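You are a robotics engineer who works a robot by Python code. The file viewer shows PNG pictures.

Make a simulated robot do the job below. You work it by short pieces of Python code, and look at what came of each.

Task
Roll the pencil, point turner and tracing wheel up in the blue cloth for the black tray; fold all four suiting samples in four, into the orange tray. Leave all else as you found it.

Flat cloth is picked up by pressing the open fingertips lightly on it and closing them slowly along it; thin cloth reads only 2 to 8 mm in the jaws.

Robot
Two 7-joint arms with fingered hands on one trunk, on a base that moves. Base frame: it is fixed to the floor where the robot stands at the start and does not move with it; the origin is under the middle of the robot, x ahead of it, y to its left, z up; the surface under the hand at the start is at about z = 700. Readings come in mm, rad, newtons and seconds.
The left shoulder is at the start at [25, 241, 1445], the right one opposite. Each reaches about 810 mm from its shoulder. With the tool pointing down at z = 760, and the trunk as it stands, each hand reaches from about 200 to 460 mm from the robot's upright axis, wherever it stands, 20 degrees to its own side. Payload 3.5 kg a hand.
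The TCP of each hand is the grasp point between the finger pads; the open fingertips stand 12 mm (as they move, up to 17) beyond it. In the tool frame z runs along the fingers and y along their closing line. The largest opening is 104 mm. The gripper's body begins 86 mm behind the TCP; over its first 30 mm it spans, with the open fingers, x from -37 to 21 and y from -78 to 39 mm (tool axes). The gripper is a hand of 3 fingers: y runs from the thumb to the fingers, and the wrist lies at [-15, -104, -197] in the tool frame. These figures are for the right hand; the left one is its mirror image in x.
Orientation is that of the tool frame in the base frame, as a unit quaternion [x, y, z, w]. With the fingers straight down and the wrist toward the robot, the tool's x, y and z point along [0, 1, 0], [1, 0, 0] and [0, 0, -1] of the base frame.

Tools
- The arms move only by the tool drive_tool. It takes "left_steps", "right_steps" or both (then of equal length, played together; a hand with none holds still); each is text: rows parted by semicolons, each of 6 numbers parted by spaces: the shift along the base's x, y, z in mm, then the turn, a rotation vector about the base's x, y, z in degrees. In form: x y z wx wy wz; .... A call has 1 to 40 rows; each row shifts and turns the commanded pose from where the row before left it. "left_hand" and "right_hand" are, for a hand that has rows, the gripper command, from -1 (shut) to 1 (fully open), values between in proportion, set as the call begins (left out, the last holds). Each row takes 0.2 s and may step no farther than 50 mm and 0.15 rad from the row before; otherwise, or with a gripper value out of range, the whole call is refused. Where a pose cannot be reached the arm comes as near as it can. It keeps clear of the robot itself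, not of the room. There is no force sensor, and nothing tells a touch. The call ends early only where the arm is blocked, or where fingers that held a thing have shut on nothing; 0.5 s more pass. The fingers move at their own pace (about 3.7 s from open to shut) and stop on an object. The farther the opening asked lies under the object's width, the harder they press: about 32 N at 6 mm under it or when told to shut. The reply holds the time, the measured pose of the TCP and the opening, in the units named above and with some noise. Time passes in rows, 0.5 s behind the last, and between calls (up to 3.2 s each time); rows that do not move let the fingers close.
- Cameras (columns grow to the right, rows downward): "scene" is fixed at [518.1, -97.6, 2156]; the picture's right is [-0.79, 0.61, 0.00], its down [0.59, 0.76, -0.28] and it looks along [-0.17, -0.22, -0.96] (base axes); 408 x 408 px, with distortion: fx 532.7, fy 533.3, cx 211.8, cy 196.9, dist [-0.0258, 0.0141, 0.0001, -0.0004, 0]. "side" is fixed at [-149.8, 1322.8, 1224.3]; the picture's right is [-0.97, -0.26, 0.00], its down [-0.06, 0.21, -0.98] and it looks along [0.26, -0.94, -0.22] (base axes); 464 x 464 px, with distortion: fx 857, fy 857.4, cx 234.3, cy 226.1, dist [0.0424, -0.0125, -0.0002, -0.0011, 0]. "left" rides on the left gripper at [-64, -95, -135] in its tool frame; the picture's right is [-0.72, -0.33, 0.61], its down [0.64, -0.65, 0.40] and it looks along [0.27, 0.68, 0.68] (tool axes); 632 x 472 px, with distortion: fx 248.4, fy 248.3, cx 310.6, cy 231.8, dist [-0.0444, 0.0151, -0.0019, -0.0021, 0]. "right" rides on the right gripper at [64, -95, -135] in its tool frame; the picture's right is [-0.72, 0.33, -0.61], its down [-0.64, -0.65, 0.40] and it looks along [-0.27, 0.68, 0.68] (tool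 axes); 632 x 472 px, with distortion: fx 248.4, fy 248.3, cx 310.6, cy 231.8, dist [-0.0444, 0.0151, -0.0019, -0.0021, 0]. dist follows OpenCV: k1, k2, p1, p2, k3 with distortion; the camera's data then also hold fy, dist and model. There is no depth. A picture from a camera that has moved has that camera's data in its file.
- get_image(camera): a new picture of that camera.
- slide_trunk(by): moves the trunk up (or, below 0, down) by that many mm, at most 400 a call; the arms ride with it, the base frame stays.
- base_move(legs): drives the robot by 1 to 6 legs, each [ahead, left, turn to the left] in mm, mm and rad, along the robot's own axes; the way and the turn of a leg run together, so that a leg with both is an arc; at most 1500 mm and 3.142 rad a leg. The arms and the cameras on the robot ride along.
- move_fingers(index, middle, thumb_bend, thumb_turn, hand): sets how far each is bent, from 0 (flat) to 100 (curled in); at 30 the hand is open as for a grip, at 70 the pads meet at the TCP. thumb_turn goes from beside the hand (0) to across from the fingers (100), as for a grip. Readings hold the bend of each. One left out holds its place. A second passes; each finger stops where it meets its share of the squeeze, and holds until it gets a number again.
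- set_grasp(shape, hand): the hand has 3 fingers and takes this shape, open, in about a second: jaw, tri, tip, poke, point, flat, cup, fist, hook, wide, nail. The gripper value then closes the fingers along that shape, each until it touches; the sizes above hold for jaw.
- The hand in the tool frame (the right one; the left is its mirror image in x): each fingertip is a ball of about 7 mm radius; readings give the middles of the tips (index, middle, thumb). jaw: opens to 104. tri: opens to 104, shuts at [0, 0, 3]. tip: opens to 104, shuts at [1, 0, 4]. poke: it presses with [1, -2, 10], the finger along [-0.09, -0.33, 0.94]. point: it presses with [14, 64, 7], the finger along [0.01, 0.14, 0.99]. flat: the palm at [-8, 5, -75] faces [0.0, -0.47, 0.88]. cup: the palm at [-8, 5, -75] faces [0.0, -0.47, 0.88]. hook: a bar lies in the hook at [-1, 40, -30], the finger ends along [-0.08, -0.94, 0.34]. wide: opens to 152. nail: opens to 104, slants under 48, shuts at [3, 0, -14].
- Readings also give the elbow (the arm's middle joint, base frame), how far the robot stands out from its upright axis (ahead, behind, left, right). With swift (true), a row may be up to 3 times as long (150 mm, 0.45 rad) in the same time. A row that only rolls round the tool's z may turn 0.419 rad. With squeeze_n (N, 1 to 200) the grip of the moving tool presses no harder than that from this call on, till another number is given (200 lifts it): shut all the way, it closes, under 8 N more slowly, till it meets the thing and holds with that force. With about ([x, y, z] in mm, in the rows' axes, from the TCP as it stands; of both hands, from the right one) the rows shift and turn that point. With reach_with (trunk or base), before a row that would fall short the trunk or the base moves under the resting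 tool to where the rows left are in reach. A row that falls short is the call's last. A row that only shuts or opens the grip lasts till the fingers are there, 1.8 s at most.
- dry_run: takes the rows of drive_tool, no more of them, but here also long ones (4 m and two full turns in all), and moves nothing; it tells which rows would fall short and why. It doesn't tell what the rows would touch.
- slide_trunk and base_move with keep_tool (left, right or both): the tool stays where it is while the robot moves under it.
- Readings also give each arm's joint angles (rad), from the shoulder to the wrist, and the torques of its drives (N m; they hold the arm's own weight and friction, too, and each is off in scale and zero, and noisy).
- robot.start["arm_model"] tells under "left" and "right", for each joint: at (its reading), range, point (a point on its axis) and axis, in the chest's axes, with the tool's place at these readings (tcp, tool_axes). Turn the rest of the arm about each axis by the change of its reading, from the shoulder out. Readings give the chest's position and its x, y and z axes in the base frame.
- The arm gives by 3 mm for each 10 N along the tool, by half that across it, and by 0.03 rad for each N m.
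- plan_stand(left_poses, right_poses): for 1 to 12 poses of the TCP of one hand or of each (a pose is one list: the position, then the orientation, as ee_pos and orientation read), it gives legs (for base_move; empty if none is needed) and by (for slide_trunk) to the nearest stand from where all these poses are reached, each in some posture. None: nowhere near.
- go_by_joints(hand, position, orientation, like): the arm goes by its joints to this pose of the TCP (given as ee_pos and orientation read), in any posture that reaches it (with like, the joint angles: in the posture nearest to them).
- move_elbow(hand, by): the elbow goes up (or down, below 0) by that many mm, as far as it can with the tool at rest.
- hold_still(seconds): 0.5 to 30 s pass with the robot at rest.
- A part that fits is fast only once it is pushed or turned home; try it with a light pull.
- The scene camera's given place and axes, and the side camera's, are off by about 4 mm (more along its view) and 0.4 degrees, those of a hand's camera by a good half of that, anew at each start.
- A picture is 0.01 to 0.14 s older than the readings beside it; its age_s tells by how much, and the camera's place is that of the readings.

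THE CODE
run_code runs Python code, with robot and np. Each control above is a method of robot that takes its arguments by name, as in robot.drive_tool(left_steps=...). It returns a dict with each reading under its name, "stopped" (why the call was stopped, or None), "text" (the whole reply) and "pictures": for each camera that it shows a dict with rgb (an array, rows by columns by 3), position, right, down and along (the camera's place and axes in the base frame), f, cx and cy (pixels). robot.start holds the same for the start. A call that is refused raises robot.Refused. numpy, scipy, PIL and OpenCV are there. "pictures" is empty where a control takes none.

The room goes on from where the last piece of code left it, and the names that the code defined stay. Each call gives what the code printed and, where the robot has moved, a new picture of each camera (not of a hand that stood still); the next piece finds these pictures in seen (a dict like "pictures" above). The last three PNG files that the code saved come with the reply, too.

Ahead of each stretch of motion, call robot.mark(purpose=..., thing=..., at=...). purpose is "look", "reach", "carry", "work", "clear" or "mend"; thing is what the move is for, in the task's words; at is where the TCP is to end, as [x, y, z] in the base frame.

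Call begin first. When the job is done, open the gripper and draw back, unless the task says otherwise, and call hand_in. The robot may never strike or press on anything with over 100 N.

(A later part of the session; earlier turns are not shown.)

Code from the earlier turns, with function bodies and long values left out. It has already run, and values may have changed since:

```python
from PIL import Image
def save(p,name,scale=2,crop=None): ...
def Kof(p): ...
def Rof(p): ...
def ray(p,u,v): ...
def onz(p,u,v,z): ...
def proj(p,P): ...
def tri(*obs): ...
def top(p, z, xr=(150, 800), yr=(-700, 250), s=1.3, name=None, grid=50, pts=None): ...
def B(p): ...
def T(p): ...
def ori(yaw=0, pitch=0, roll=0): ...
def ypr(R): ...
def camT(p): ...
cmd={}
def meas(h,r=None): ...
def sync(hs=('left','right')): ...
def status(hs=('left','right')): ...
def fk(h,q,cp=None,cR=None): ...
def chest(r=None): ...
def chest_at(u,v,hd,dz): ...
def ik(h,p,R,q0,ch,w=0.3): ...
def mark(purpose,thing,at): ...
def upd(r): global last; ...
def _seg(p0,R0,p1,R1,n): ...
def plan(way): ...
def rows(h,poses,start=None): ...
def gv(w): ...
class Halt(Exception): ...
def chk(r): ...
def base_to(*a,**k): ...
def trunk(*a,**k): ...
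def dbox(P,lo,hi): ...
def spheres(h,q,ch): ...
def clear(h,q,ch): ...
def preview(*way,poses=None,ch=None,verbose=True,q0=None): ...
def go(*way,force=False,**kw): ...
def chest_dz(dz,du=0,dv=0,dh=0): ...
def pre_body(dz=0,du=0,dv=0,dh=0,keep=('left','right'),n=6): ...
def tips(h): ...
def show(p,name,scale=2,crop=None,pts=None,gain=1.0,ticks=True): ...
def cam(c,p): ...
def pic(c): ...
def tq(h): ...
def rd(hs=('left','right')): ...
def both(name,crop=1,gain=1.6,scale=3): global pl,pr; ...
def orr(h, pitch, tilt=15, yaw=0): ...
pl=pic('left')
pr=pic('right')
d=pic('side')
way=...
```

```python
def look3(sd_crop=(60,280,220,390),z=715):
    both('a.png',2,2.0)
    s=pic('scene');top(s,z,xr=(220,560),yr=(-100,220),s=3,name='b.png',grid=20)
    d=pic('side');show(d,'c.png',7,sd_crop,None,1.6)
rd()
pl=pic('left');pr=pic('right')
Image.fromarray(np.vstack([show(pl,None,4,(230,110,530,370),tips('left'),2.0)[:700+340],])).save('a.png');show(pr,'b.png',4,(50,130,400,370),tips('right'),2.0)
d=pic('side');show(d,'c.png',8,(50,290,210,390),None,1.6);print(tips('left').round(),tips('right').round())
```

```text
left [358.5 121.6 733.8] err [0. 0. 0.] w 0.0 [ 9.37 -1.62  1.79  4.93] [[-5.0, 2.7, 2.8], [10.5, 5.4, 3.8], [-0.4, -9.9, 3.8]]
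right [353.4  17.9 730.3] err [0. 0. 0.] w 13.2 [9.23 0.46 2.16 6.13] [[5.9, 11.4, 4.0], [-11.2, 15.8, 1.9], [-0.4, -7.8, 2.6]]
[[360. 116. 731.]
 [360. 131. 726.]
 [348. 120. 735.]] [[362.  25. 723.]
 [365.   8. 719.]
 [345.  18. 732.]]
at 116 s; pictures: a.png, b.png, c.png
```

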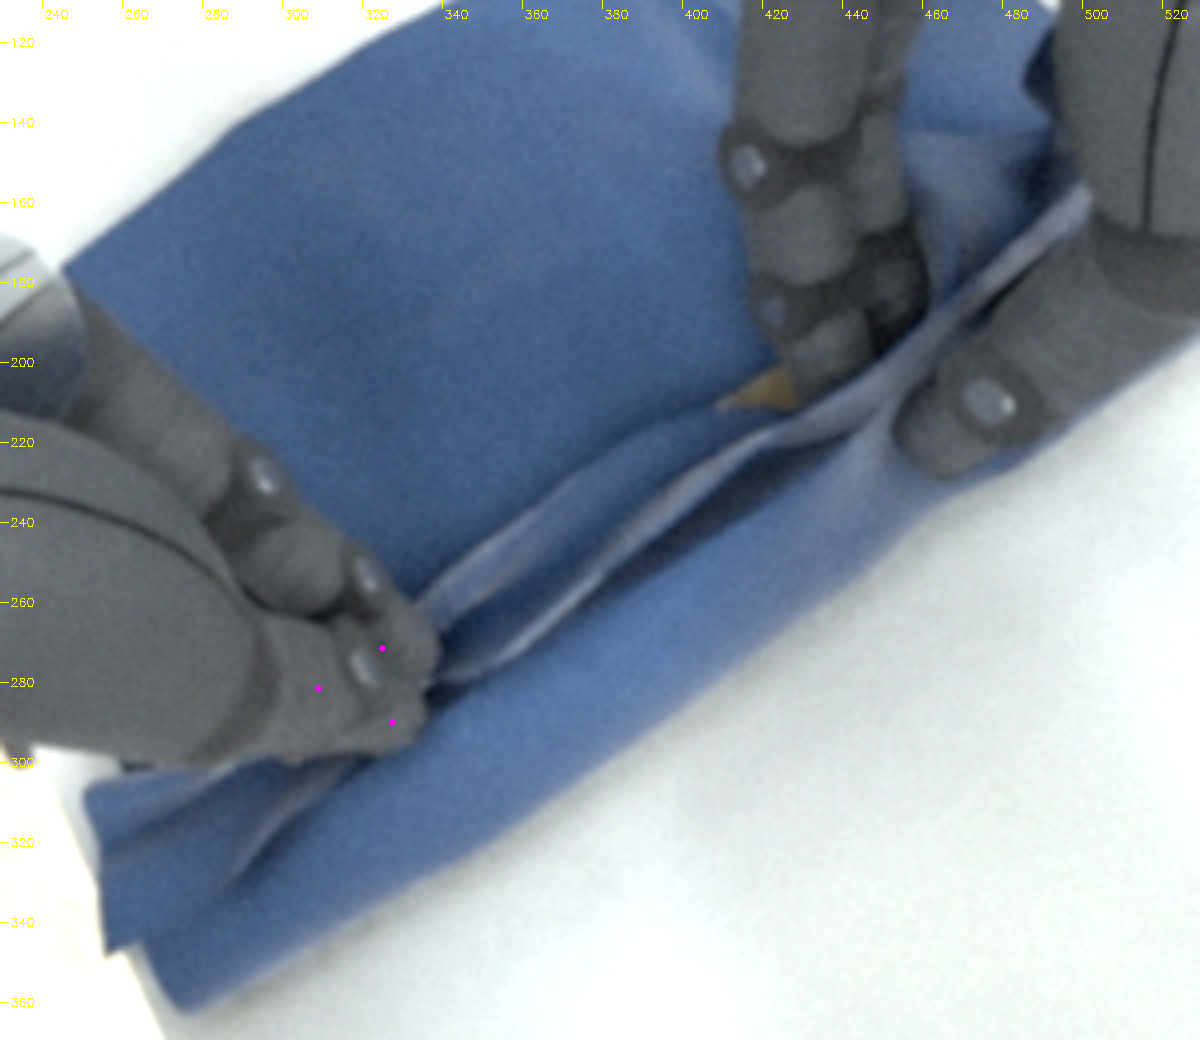

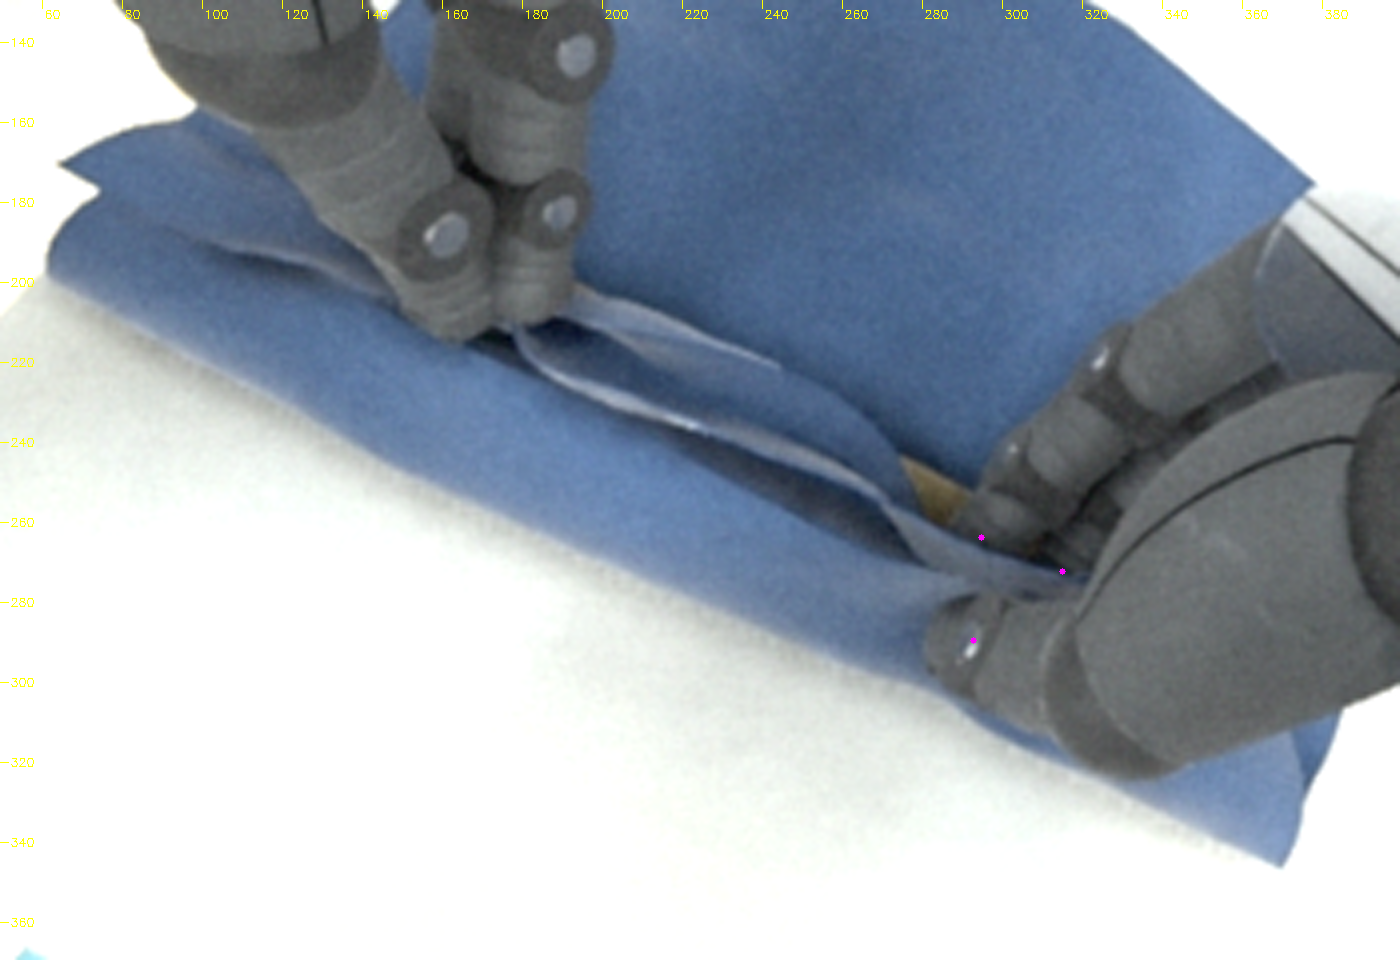

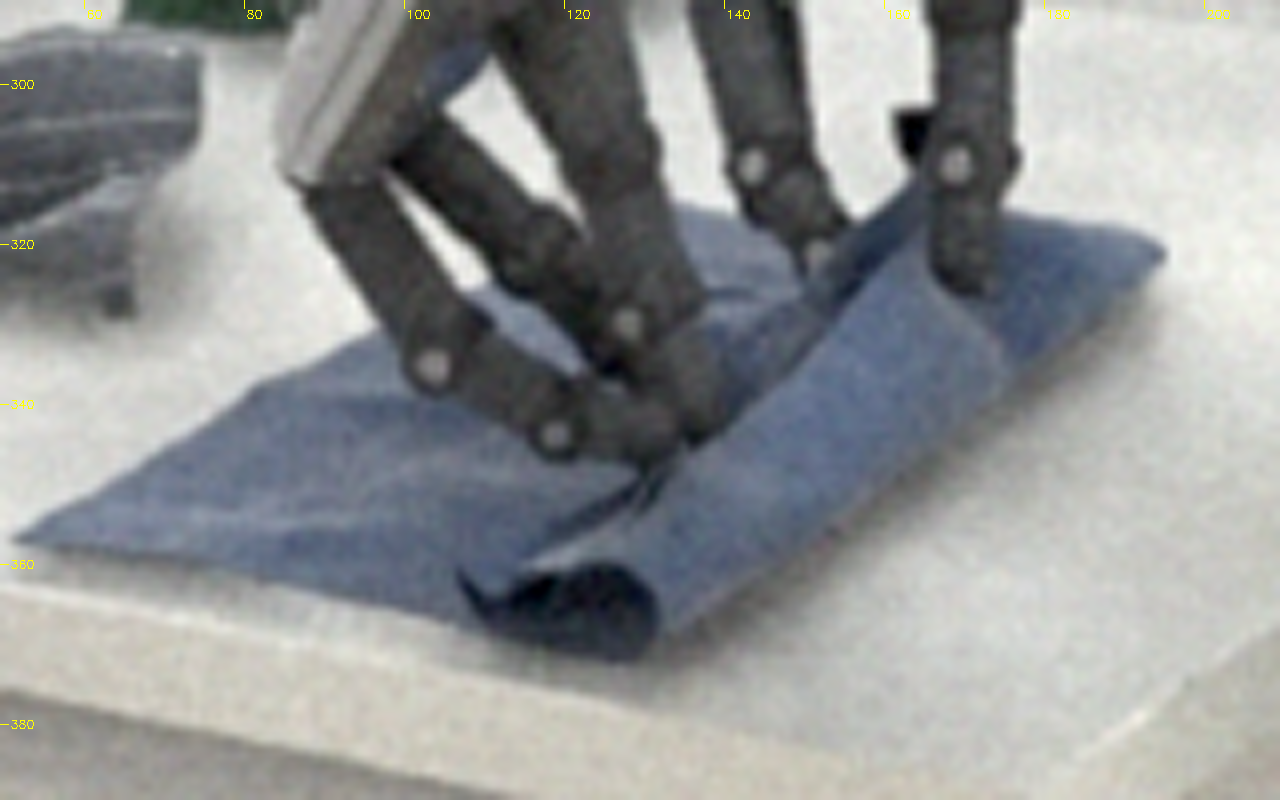

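```python
print('turner edge',tri((pl,409,211),(pr,275,244)))
print('hem mid',tri((pl,380,254),(pr,222,236)))
print('left hem corner',tri((pl,256,347),(pr,64,170)), 'far left', tri((pl,245,177),(d,51,357)))
a=top(pl,712,xr=(290,500),yr=(-100,220),s=3,grid=20);b=top(pr,712,xr=(290,500),yr=(-100,220),s=3,grid=20)
def gn(im,g=1.8): return (255*np.clip(im/255.*g,0,1)**0.8).astype(np.uint8)
Image.fromarray(gn(np.vstack([a,b]))).save('a.png')
s=pic('scene');Image.fromarray(gn(top(s,712,xr=(260,560),yr=(-100,220),s=3,grid=20))).save('b.png')
```

```text
turner edge (array([366.5,  44.6, 733.6]), [0.6, 0.6])
hem mid (array([351.9,  77.2, 736. ]), [0.3, 0.3])
left hem corner (array([337.6, 191.4, 721.6]), [0.0, 0.0]) far left (array([499.2, 150.9, 683.6]), [6.7, 6.7])
at 116 s; pictures: a.png, b.png
```

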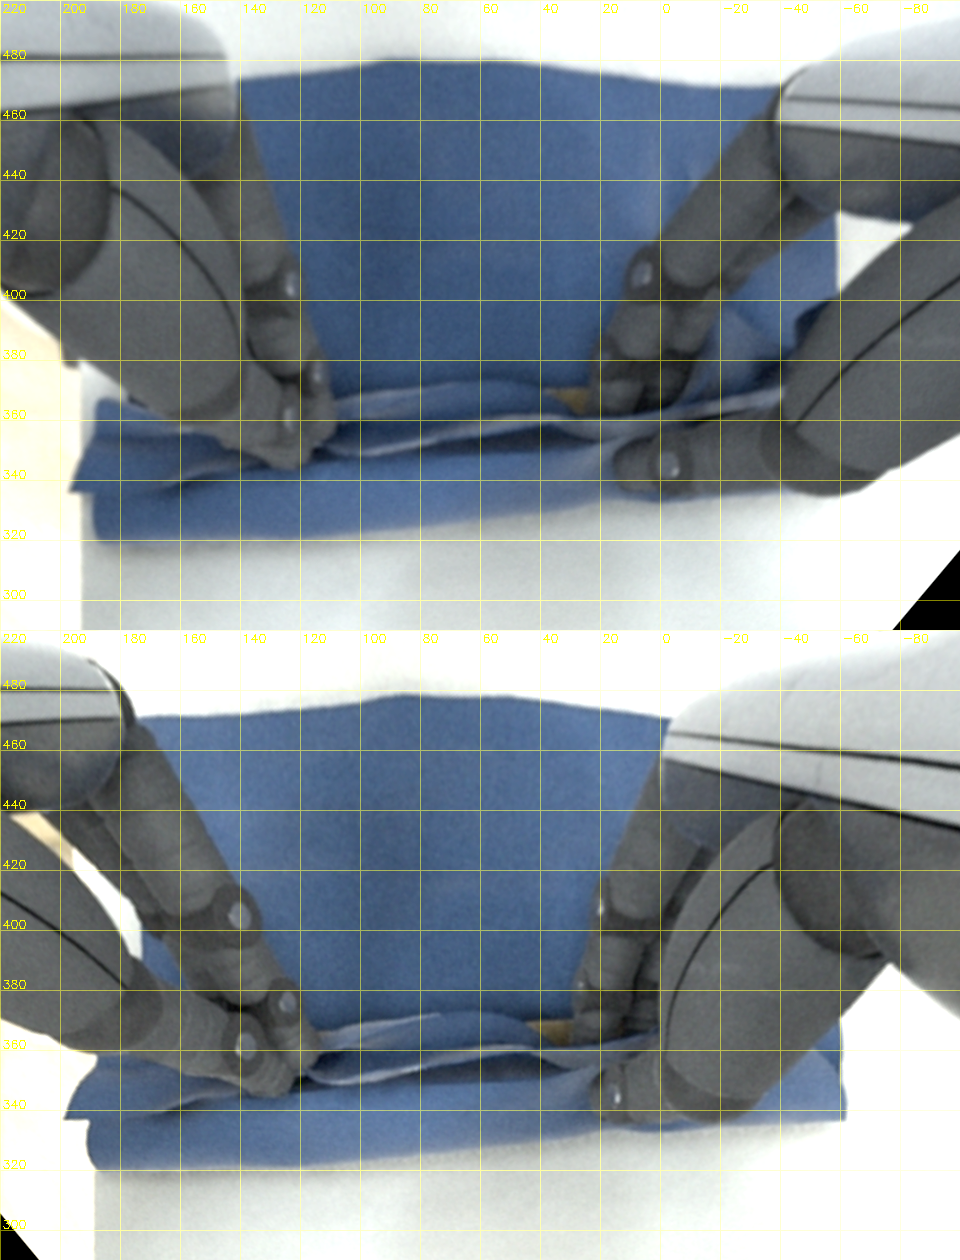

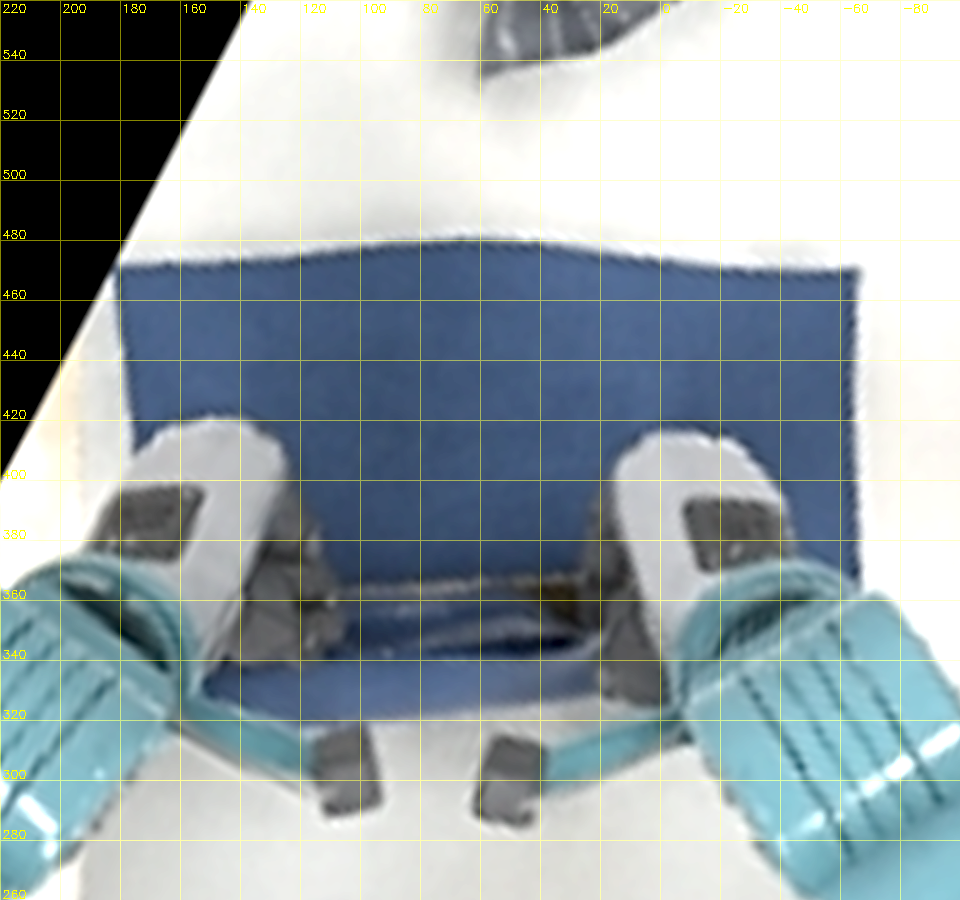

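```python
mark('mend','blue cloth roll',[395,18,720])
way=[dict(right=((375,18,737),orr('right',-22)),left=((378,122,738),orr('left',-22)),v=8),dict(right=((397,18,726),orr('right',-14)),left=((398,122,724),orr('left',-14)),v=7)]
go(*way);rd()
look3((40,280,200,390))
```

```text
left [397.6 122.  724.1] err [-0.4 -0.   0.1] w 0.0 [ 9.11 -2.37  1.77  4.88] [[-7.6, 1.9, 3.7], [11.9, 1.4, 3.2], [1.0, -4.2, 4.3]]
right [396.9  17.8 726.1] err [-0.1 -0.2  0.1] w 9.2 [8.82 0.22 2.01 6.02] [[6.0, 11.0, 3.6], [-11.1, 13.2, 2.5], [-0.5, -5.0, 1.6]]
at 119 s; pictures: scene, right, left, side, a.png, b.png, c.png
```

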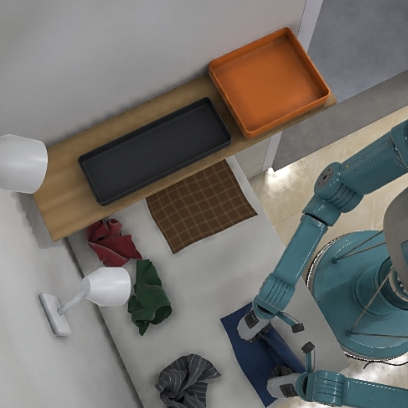

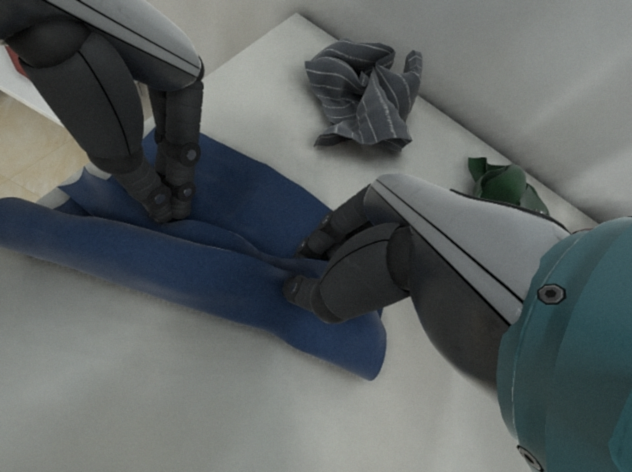

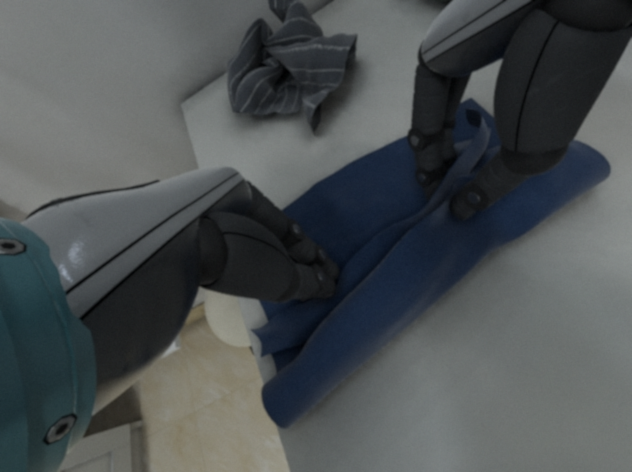

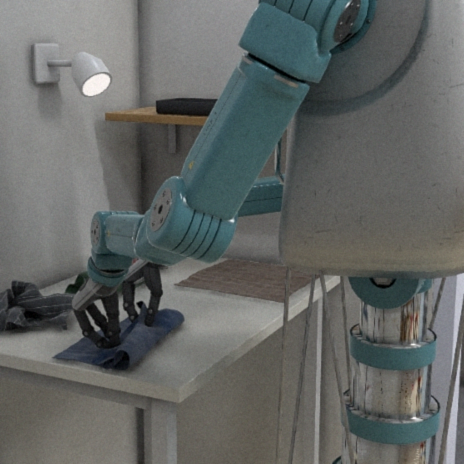

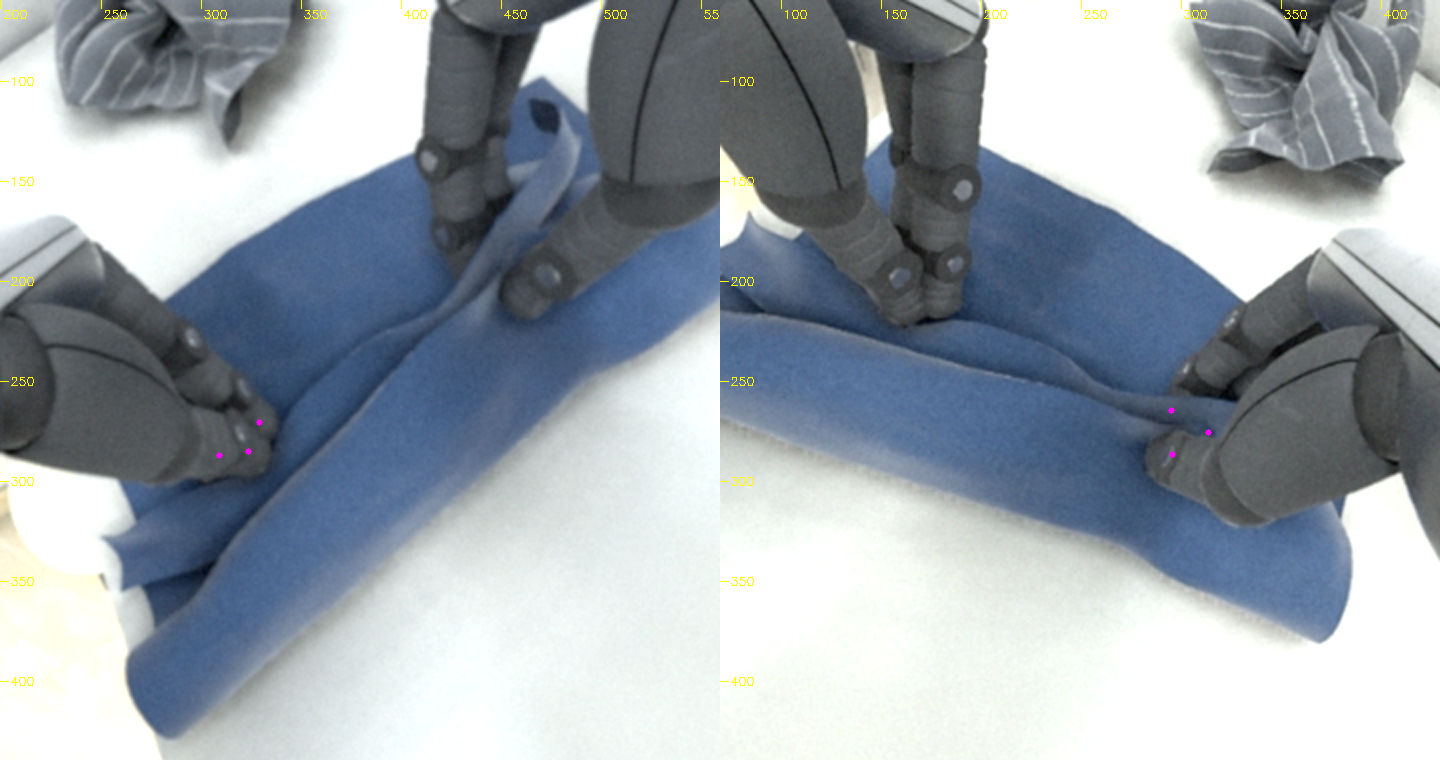

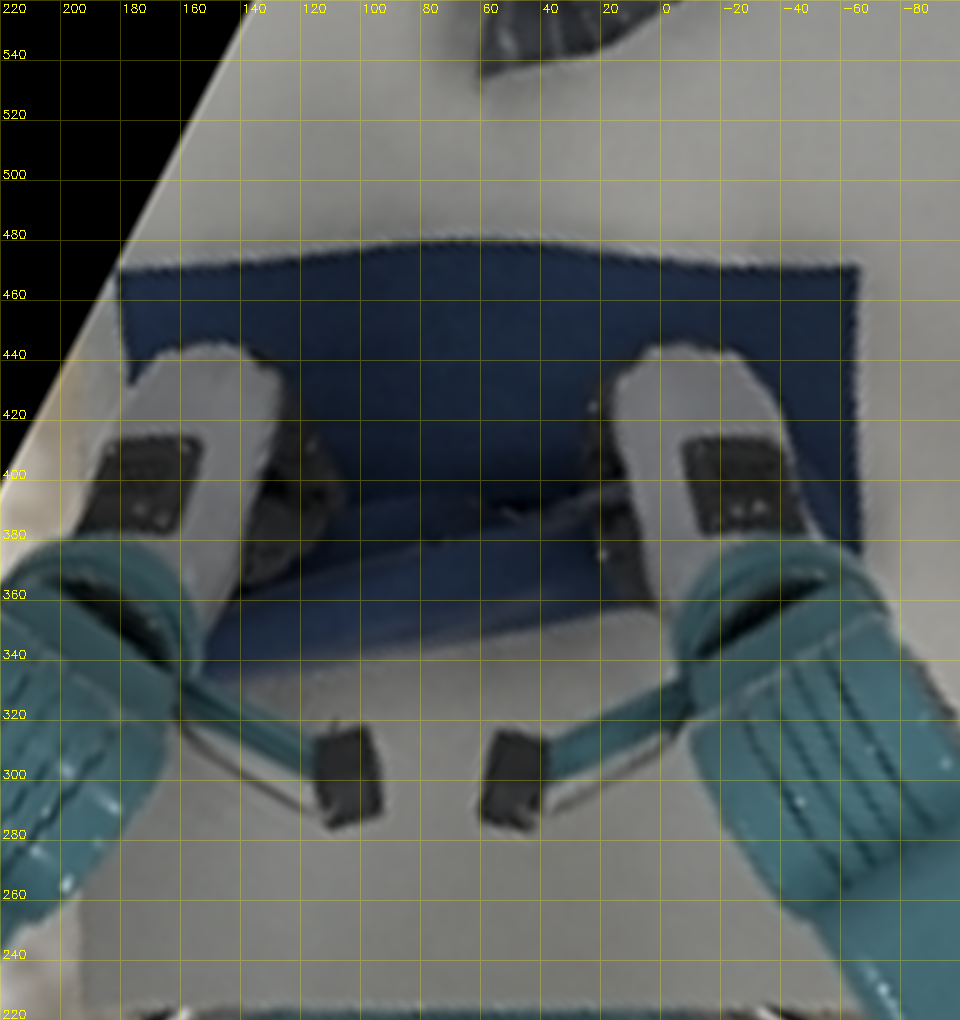

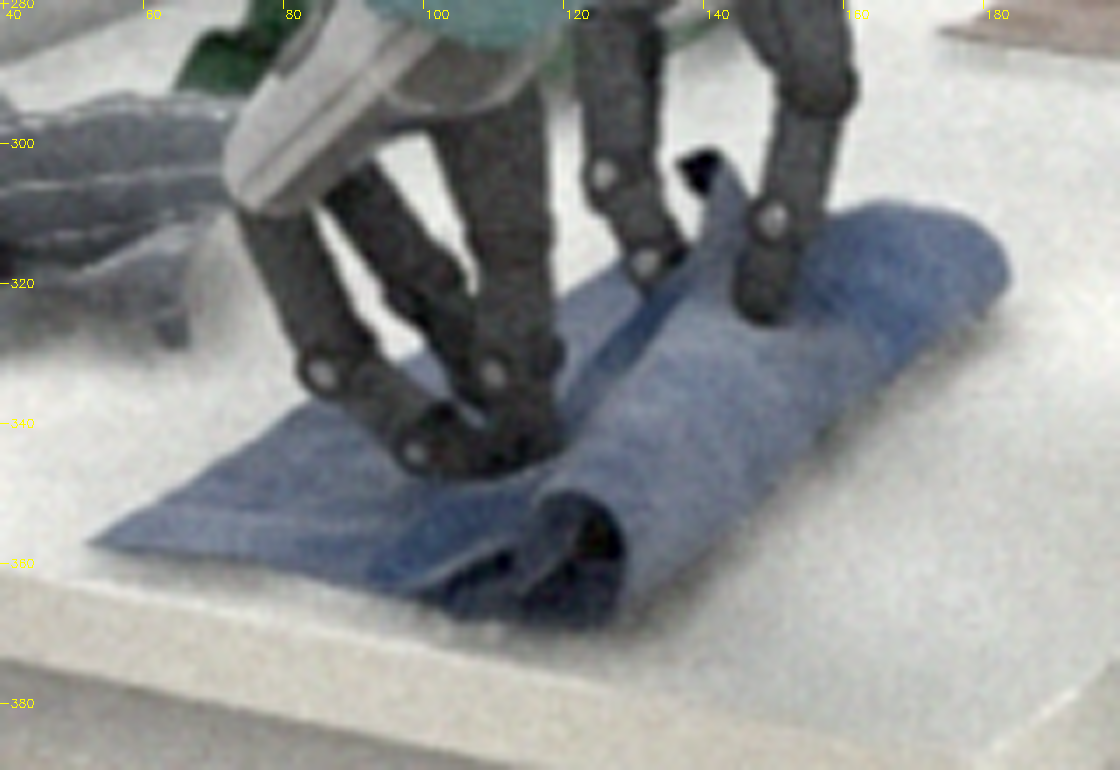

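```python
go(dict(right=((401,18,725),None),left=((400,122,735),None),n=4),R=28,L=40,squeeze_n=200)
go(dict(right=((400,10,760),orr('right',-8)),left=((395,135,765),orr('left',-8)),v=12),L=50,R=50);rd()
pl=pic('left');pr=pic('right')
a=top(pl,718,xr=(290,500),yr=(-100,220),s=3,grid=20);b=top(pr,718,xr=(290,500),yr=(-100,220),s=3,grid=20)
Image.fromarray(gn(np.vstack([a,b]),2.2)).save('a.png')
both('b.png',2,2.2)
d=pic('side');show(d,'c.png',8,(40,290,200,390),None,1.6)
```

```text
left [394.2 135.4 765.3] err [-0.8  0.4  0.3] w 48.1 [ 9.28 -1.64  2.11  4.74] [[-6.2, 31.9, 4.1], [11.5, 32.1, 3.9], [-0.3, -33.3, 3.0]]
right [399.6   9.8 760.1] err [-0.4 -0.2  0.1] w 48.6 [9.41 0.72 2.4  6.03] [[6.8, 32.3, 3.7], [-10.6, 31.9, 3.9], [0.2, -32.7, 3.1]]
at 123 s; pictures: scene, right, left, side, a.png, b.png, c.png
```

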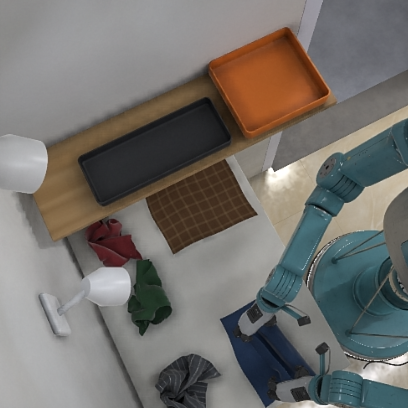

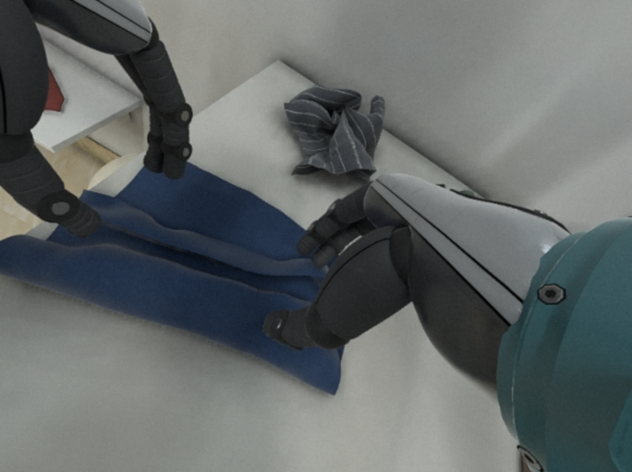

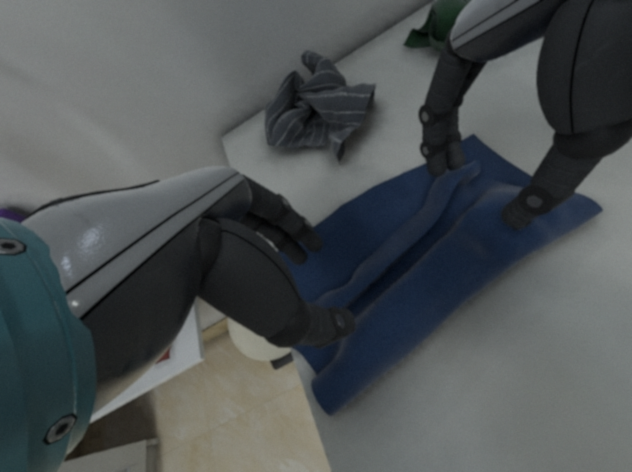

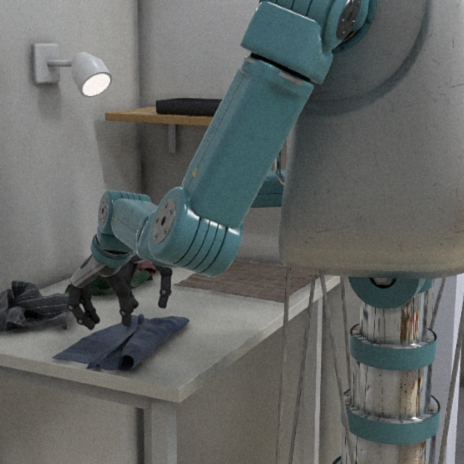

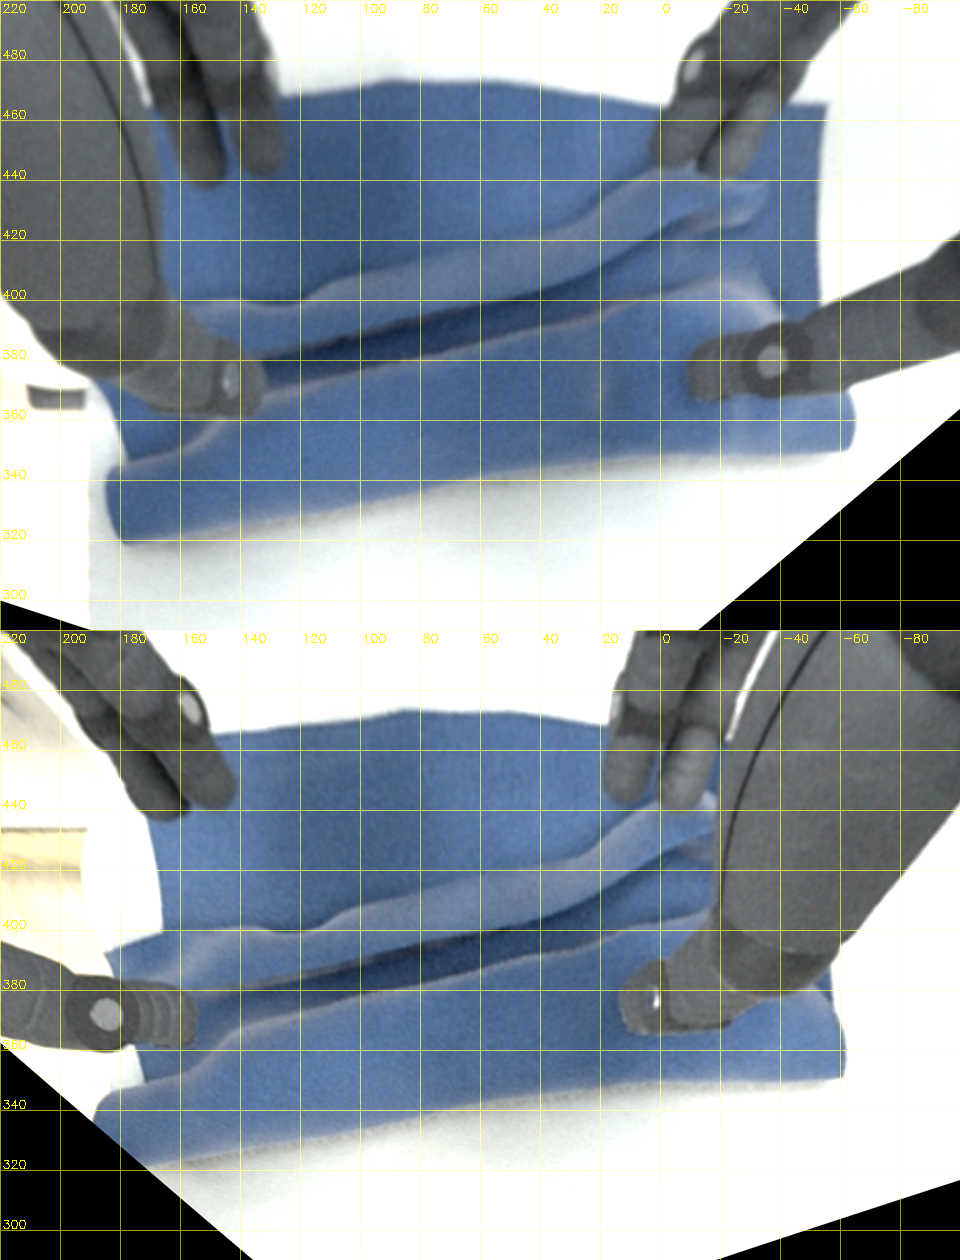

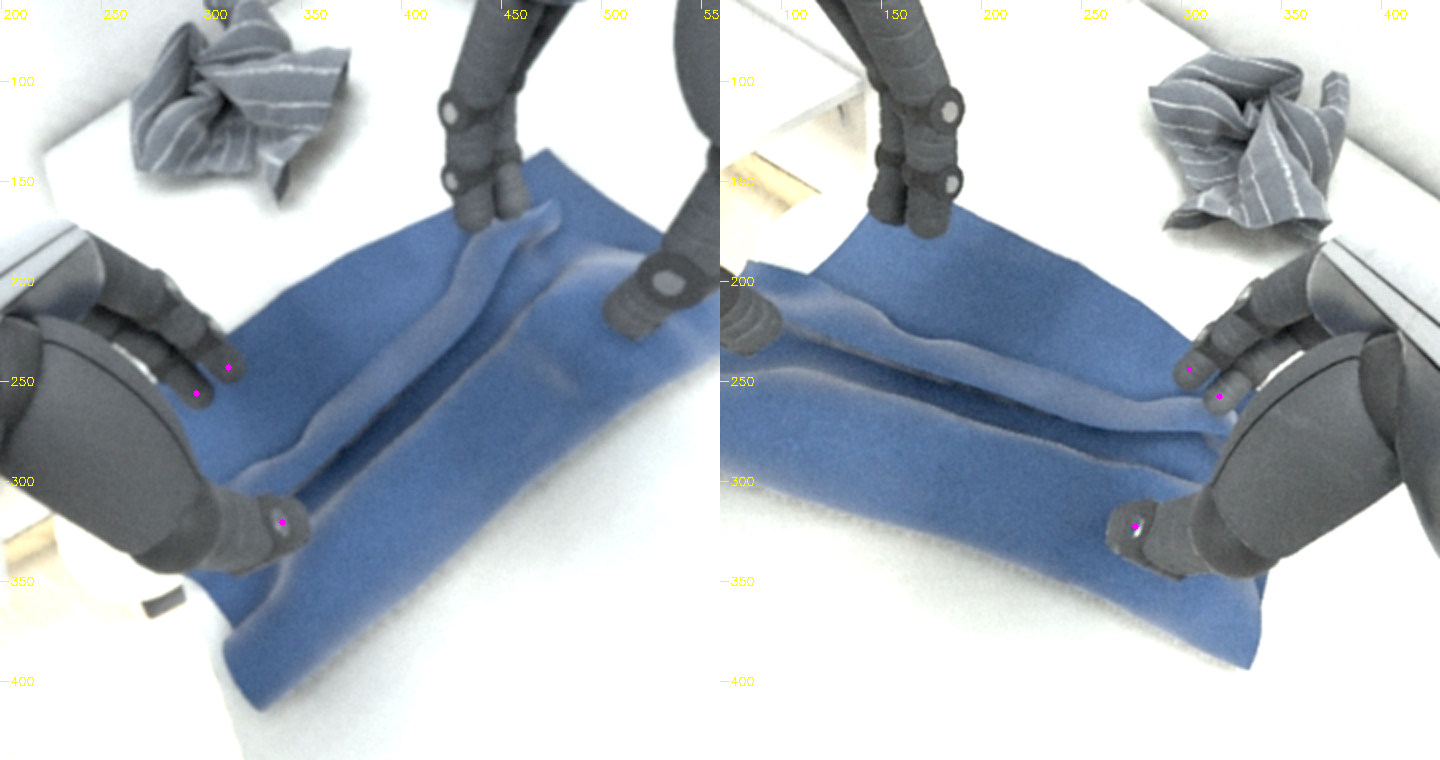

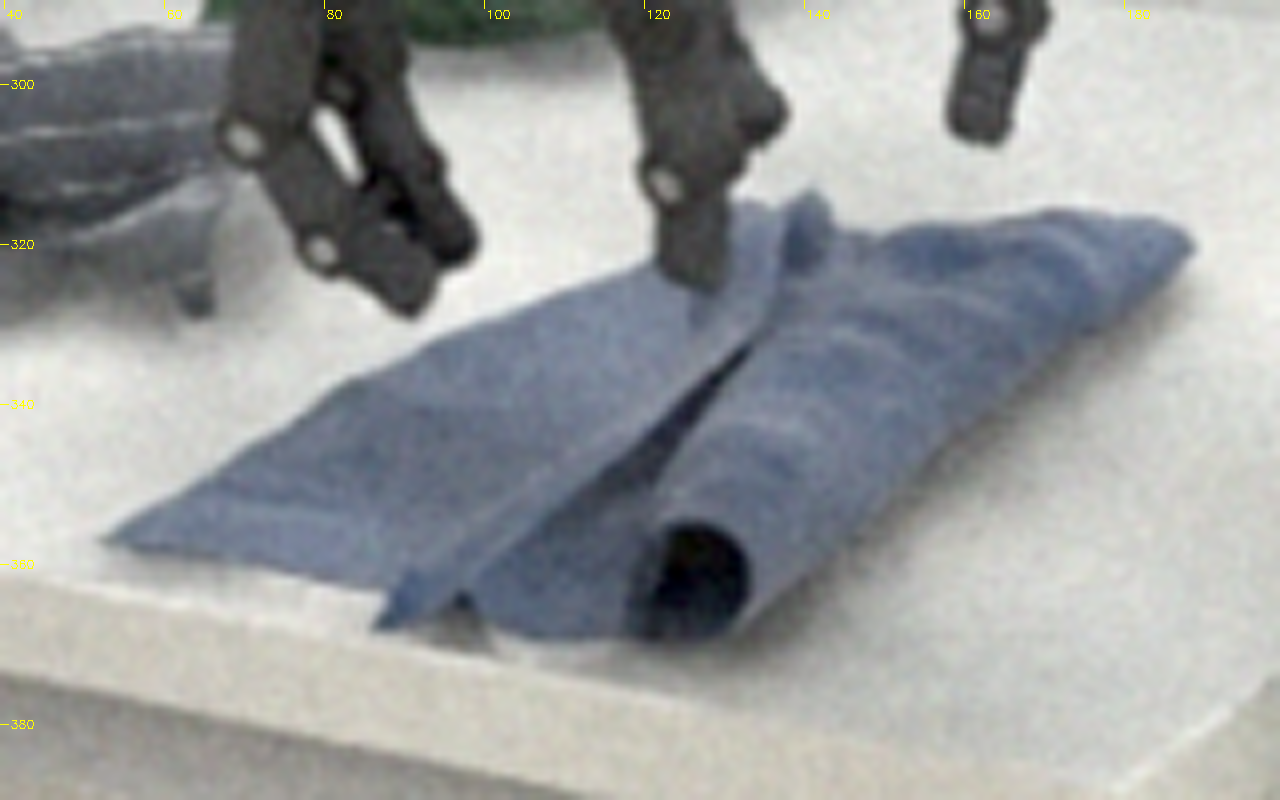

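```python
s=pic('scene')
a=top(pl,703,xr=(330,500),yr=(-100,220),s=3,grid=20);b=top(pr,703,xr=(330,500),yr=(-100,220),s=3,grid=20);c=top(s,703,xr=(330,500),yr=(-100,220),s=3,grid=20)
Image.fromarray(gn(np.vstack([a,b,c]),1.7)).save('a.png')
way=[dict(right=((440,-45,745),ori(0,0)),left=((440,158,745),ori(0,0)),v=20),dict(right=((440,-45,709.5),None),left=((440,158,709.5),None),v=10),dict(right=((440,-45,820),None),left=((440,158,820),None))]
preview(*way)
```

```text
left 11 rows; clearance (66, 'table', 14, 7) ik err 0.0 end elbow [119. 350. 999.] q [ 0.51  0.12 -0.74  1.5  -0.06 -1.25  0.76] ext 465
right 11 rows; clearance (67, 'table', 14, 7) ik err 0.0 end elbow [  90. -191.  987.] q [ 0.38  0.18 -0.51  1.61 -0.02 -1.22  0.55] ext 444
at 123 s; pictures: a.png
```

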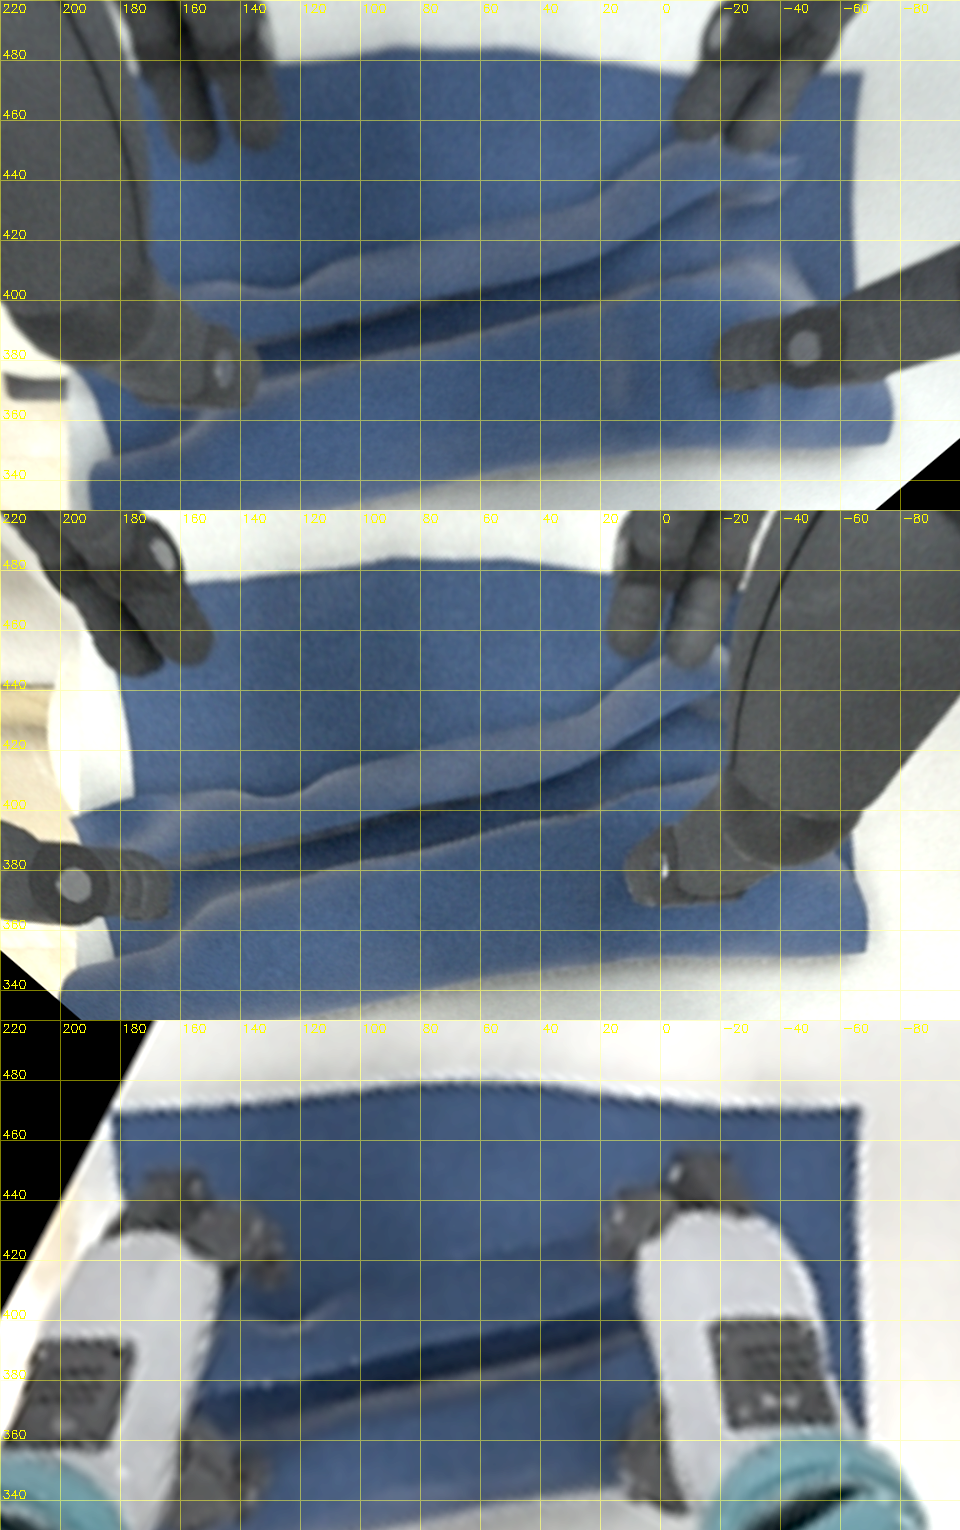

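```python
mark('reach','blue cloth',[443,-36,710])
go(dict(right=((480,-36,742),ori(0,0)),left=((448,157,742),ori(0,0)),v=20),dict(right=((484,-36,714.5),None),left=((444,157,725),None),v=10),dict(right=((443,-36,714.5),None),left=((443,157,714.5),None),v=8),L=44,R=44)
go(dict(right=((443,-36,709.5),None),left=((443,157,709.5),None),v=5));rd()
both('a.png',1,2.0)
```

```text
left [443.2 156.7 711.8] err [ 0.2 -0.3  2.3] w 44.0 [ 7.93 -2.13  1.14  3.75] [[-6.5, 28.1, 4.2], [11.6, 28.4, 4.2], [0.2, -30.2, 2.7]]
right [443.8 -35.8 712.3] err [0.8 0.2 2.8] w 44.0 [7.82 0.03 1.52 3.94] [[6.6, 28.5, 4.7], [-11.0, 29.3, 3.3], [-1.9, -29.3, 3.3]]
at 127 s; pictures: scene, right, left, side, a.png
```

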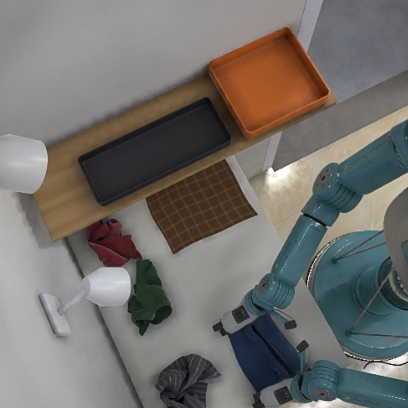

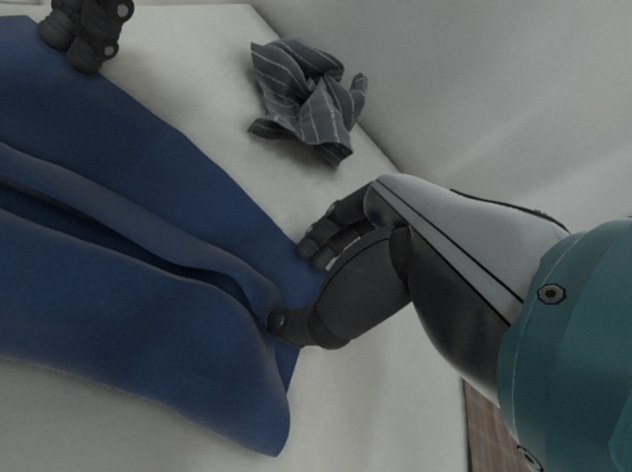

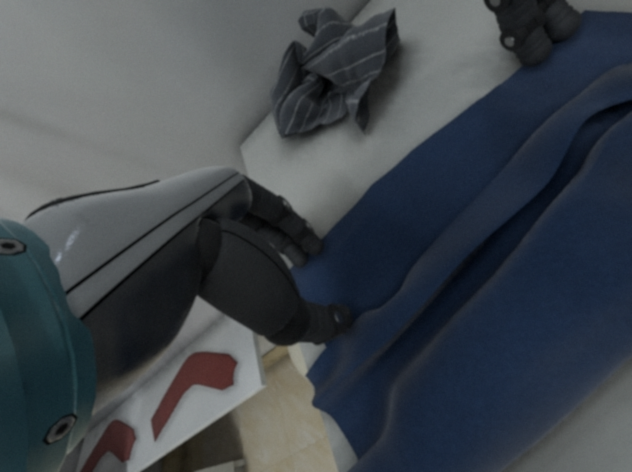

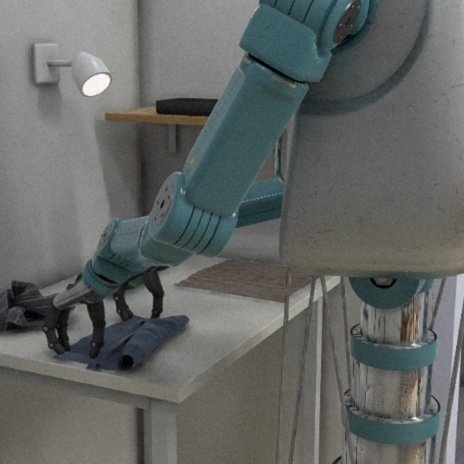

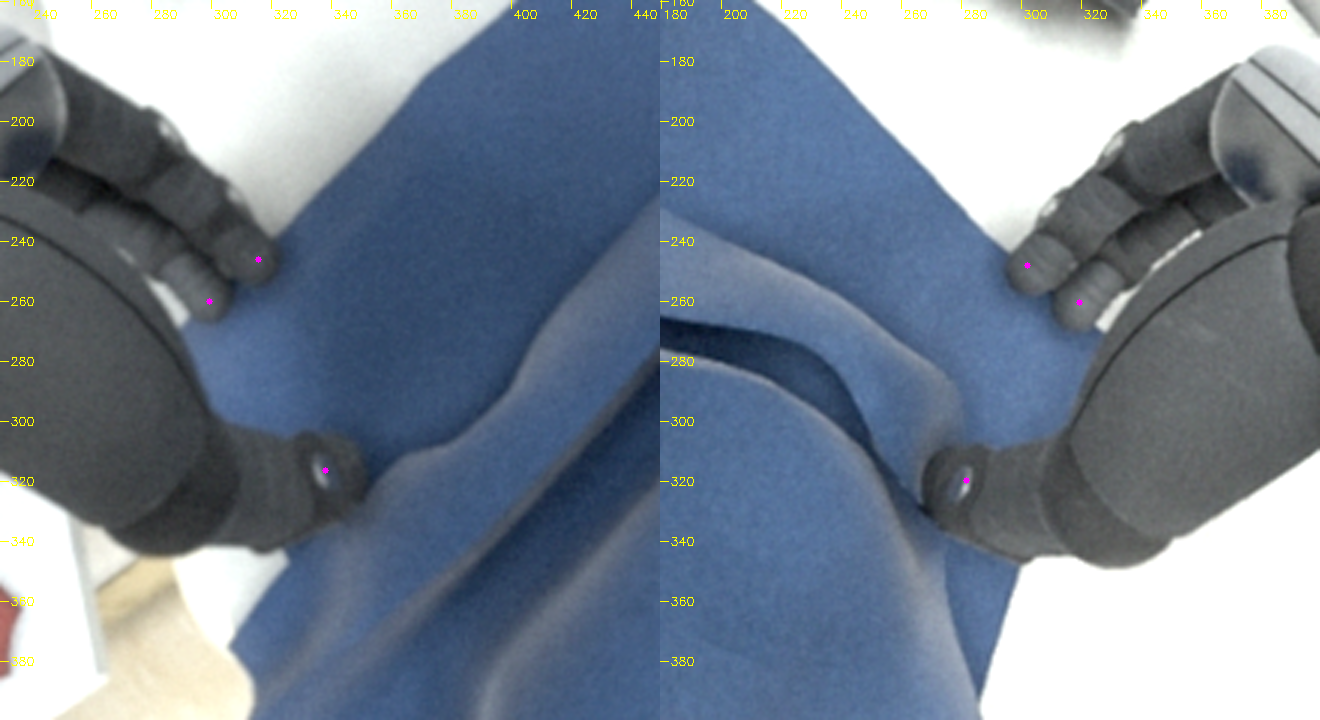

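```python
def shift(d,hs=('left','right'),n=None,v=40):
    w={h:(cmd[h][0]+np.array(d,float),None) for h in hs}
    if n: w['n']=n
    w['v']=v;return w
def hold(n,hs=('left','right')): return dict({h:(None,None) for h in hs},n=n)
mark('work','blue cloth',[425,-36,760])
go(shift((-4,0,0),n=3),L=32,R=32)
go(shift((-4,0,0),n=3),L=20,R=20)
go(shift((-4,0,0),n=4),hold(4),L=0,R=0,squeeze_n=7);rd()
go(hold(2),shift((0,0,26),v=6),L=0,R=0,squeeze_n=14);rd()
look3((30,270,200,390))
```

```text
left [430.8 155.  712.7] err [-0.2 -2.   3.2] w 0.0 [ 7.28 -0.61  1.52  2.2 ] [[-5.4, 4.7, 5.5], [11.2, 2.1, 2.8], [0.9, -7.6, 4.3]]
right [431.7 -35.7 711.3] err [0.7 0.3 1.8] w 4.6 [6.99 0.87 1.63 4.53] [[5.9, 4.8, 2.6], [-10.8, 8.3, 2.9], [-0.2, -5.1, 0.6]]
left [430.2 156.5 735.3] err [-0.8 -0.5 -0.2] w 0.0 [ 9.41 -1.58  2.05  5.02] [[-5.3, 0.5, 4.3], [11.7, 0.6, 4.4], [1.6, -4.2, 3.0]]
right [431.3 -36.8 735.3] err [ 0.3 -0.8 -0.2] w 1.9 [8.95 0.97 2.51 5.8 ] [[5.3, 4.9, 2.1], [-10.9, 6.6, 2.5], [-0.4, -2.7, 1.0]]
at 133 s; pictures: scene, right, left, side, a.png, b.png, c.png
```

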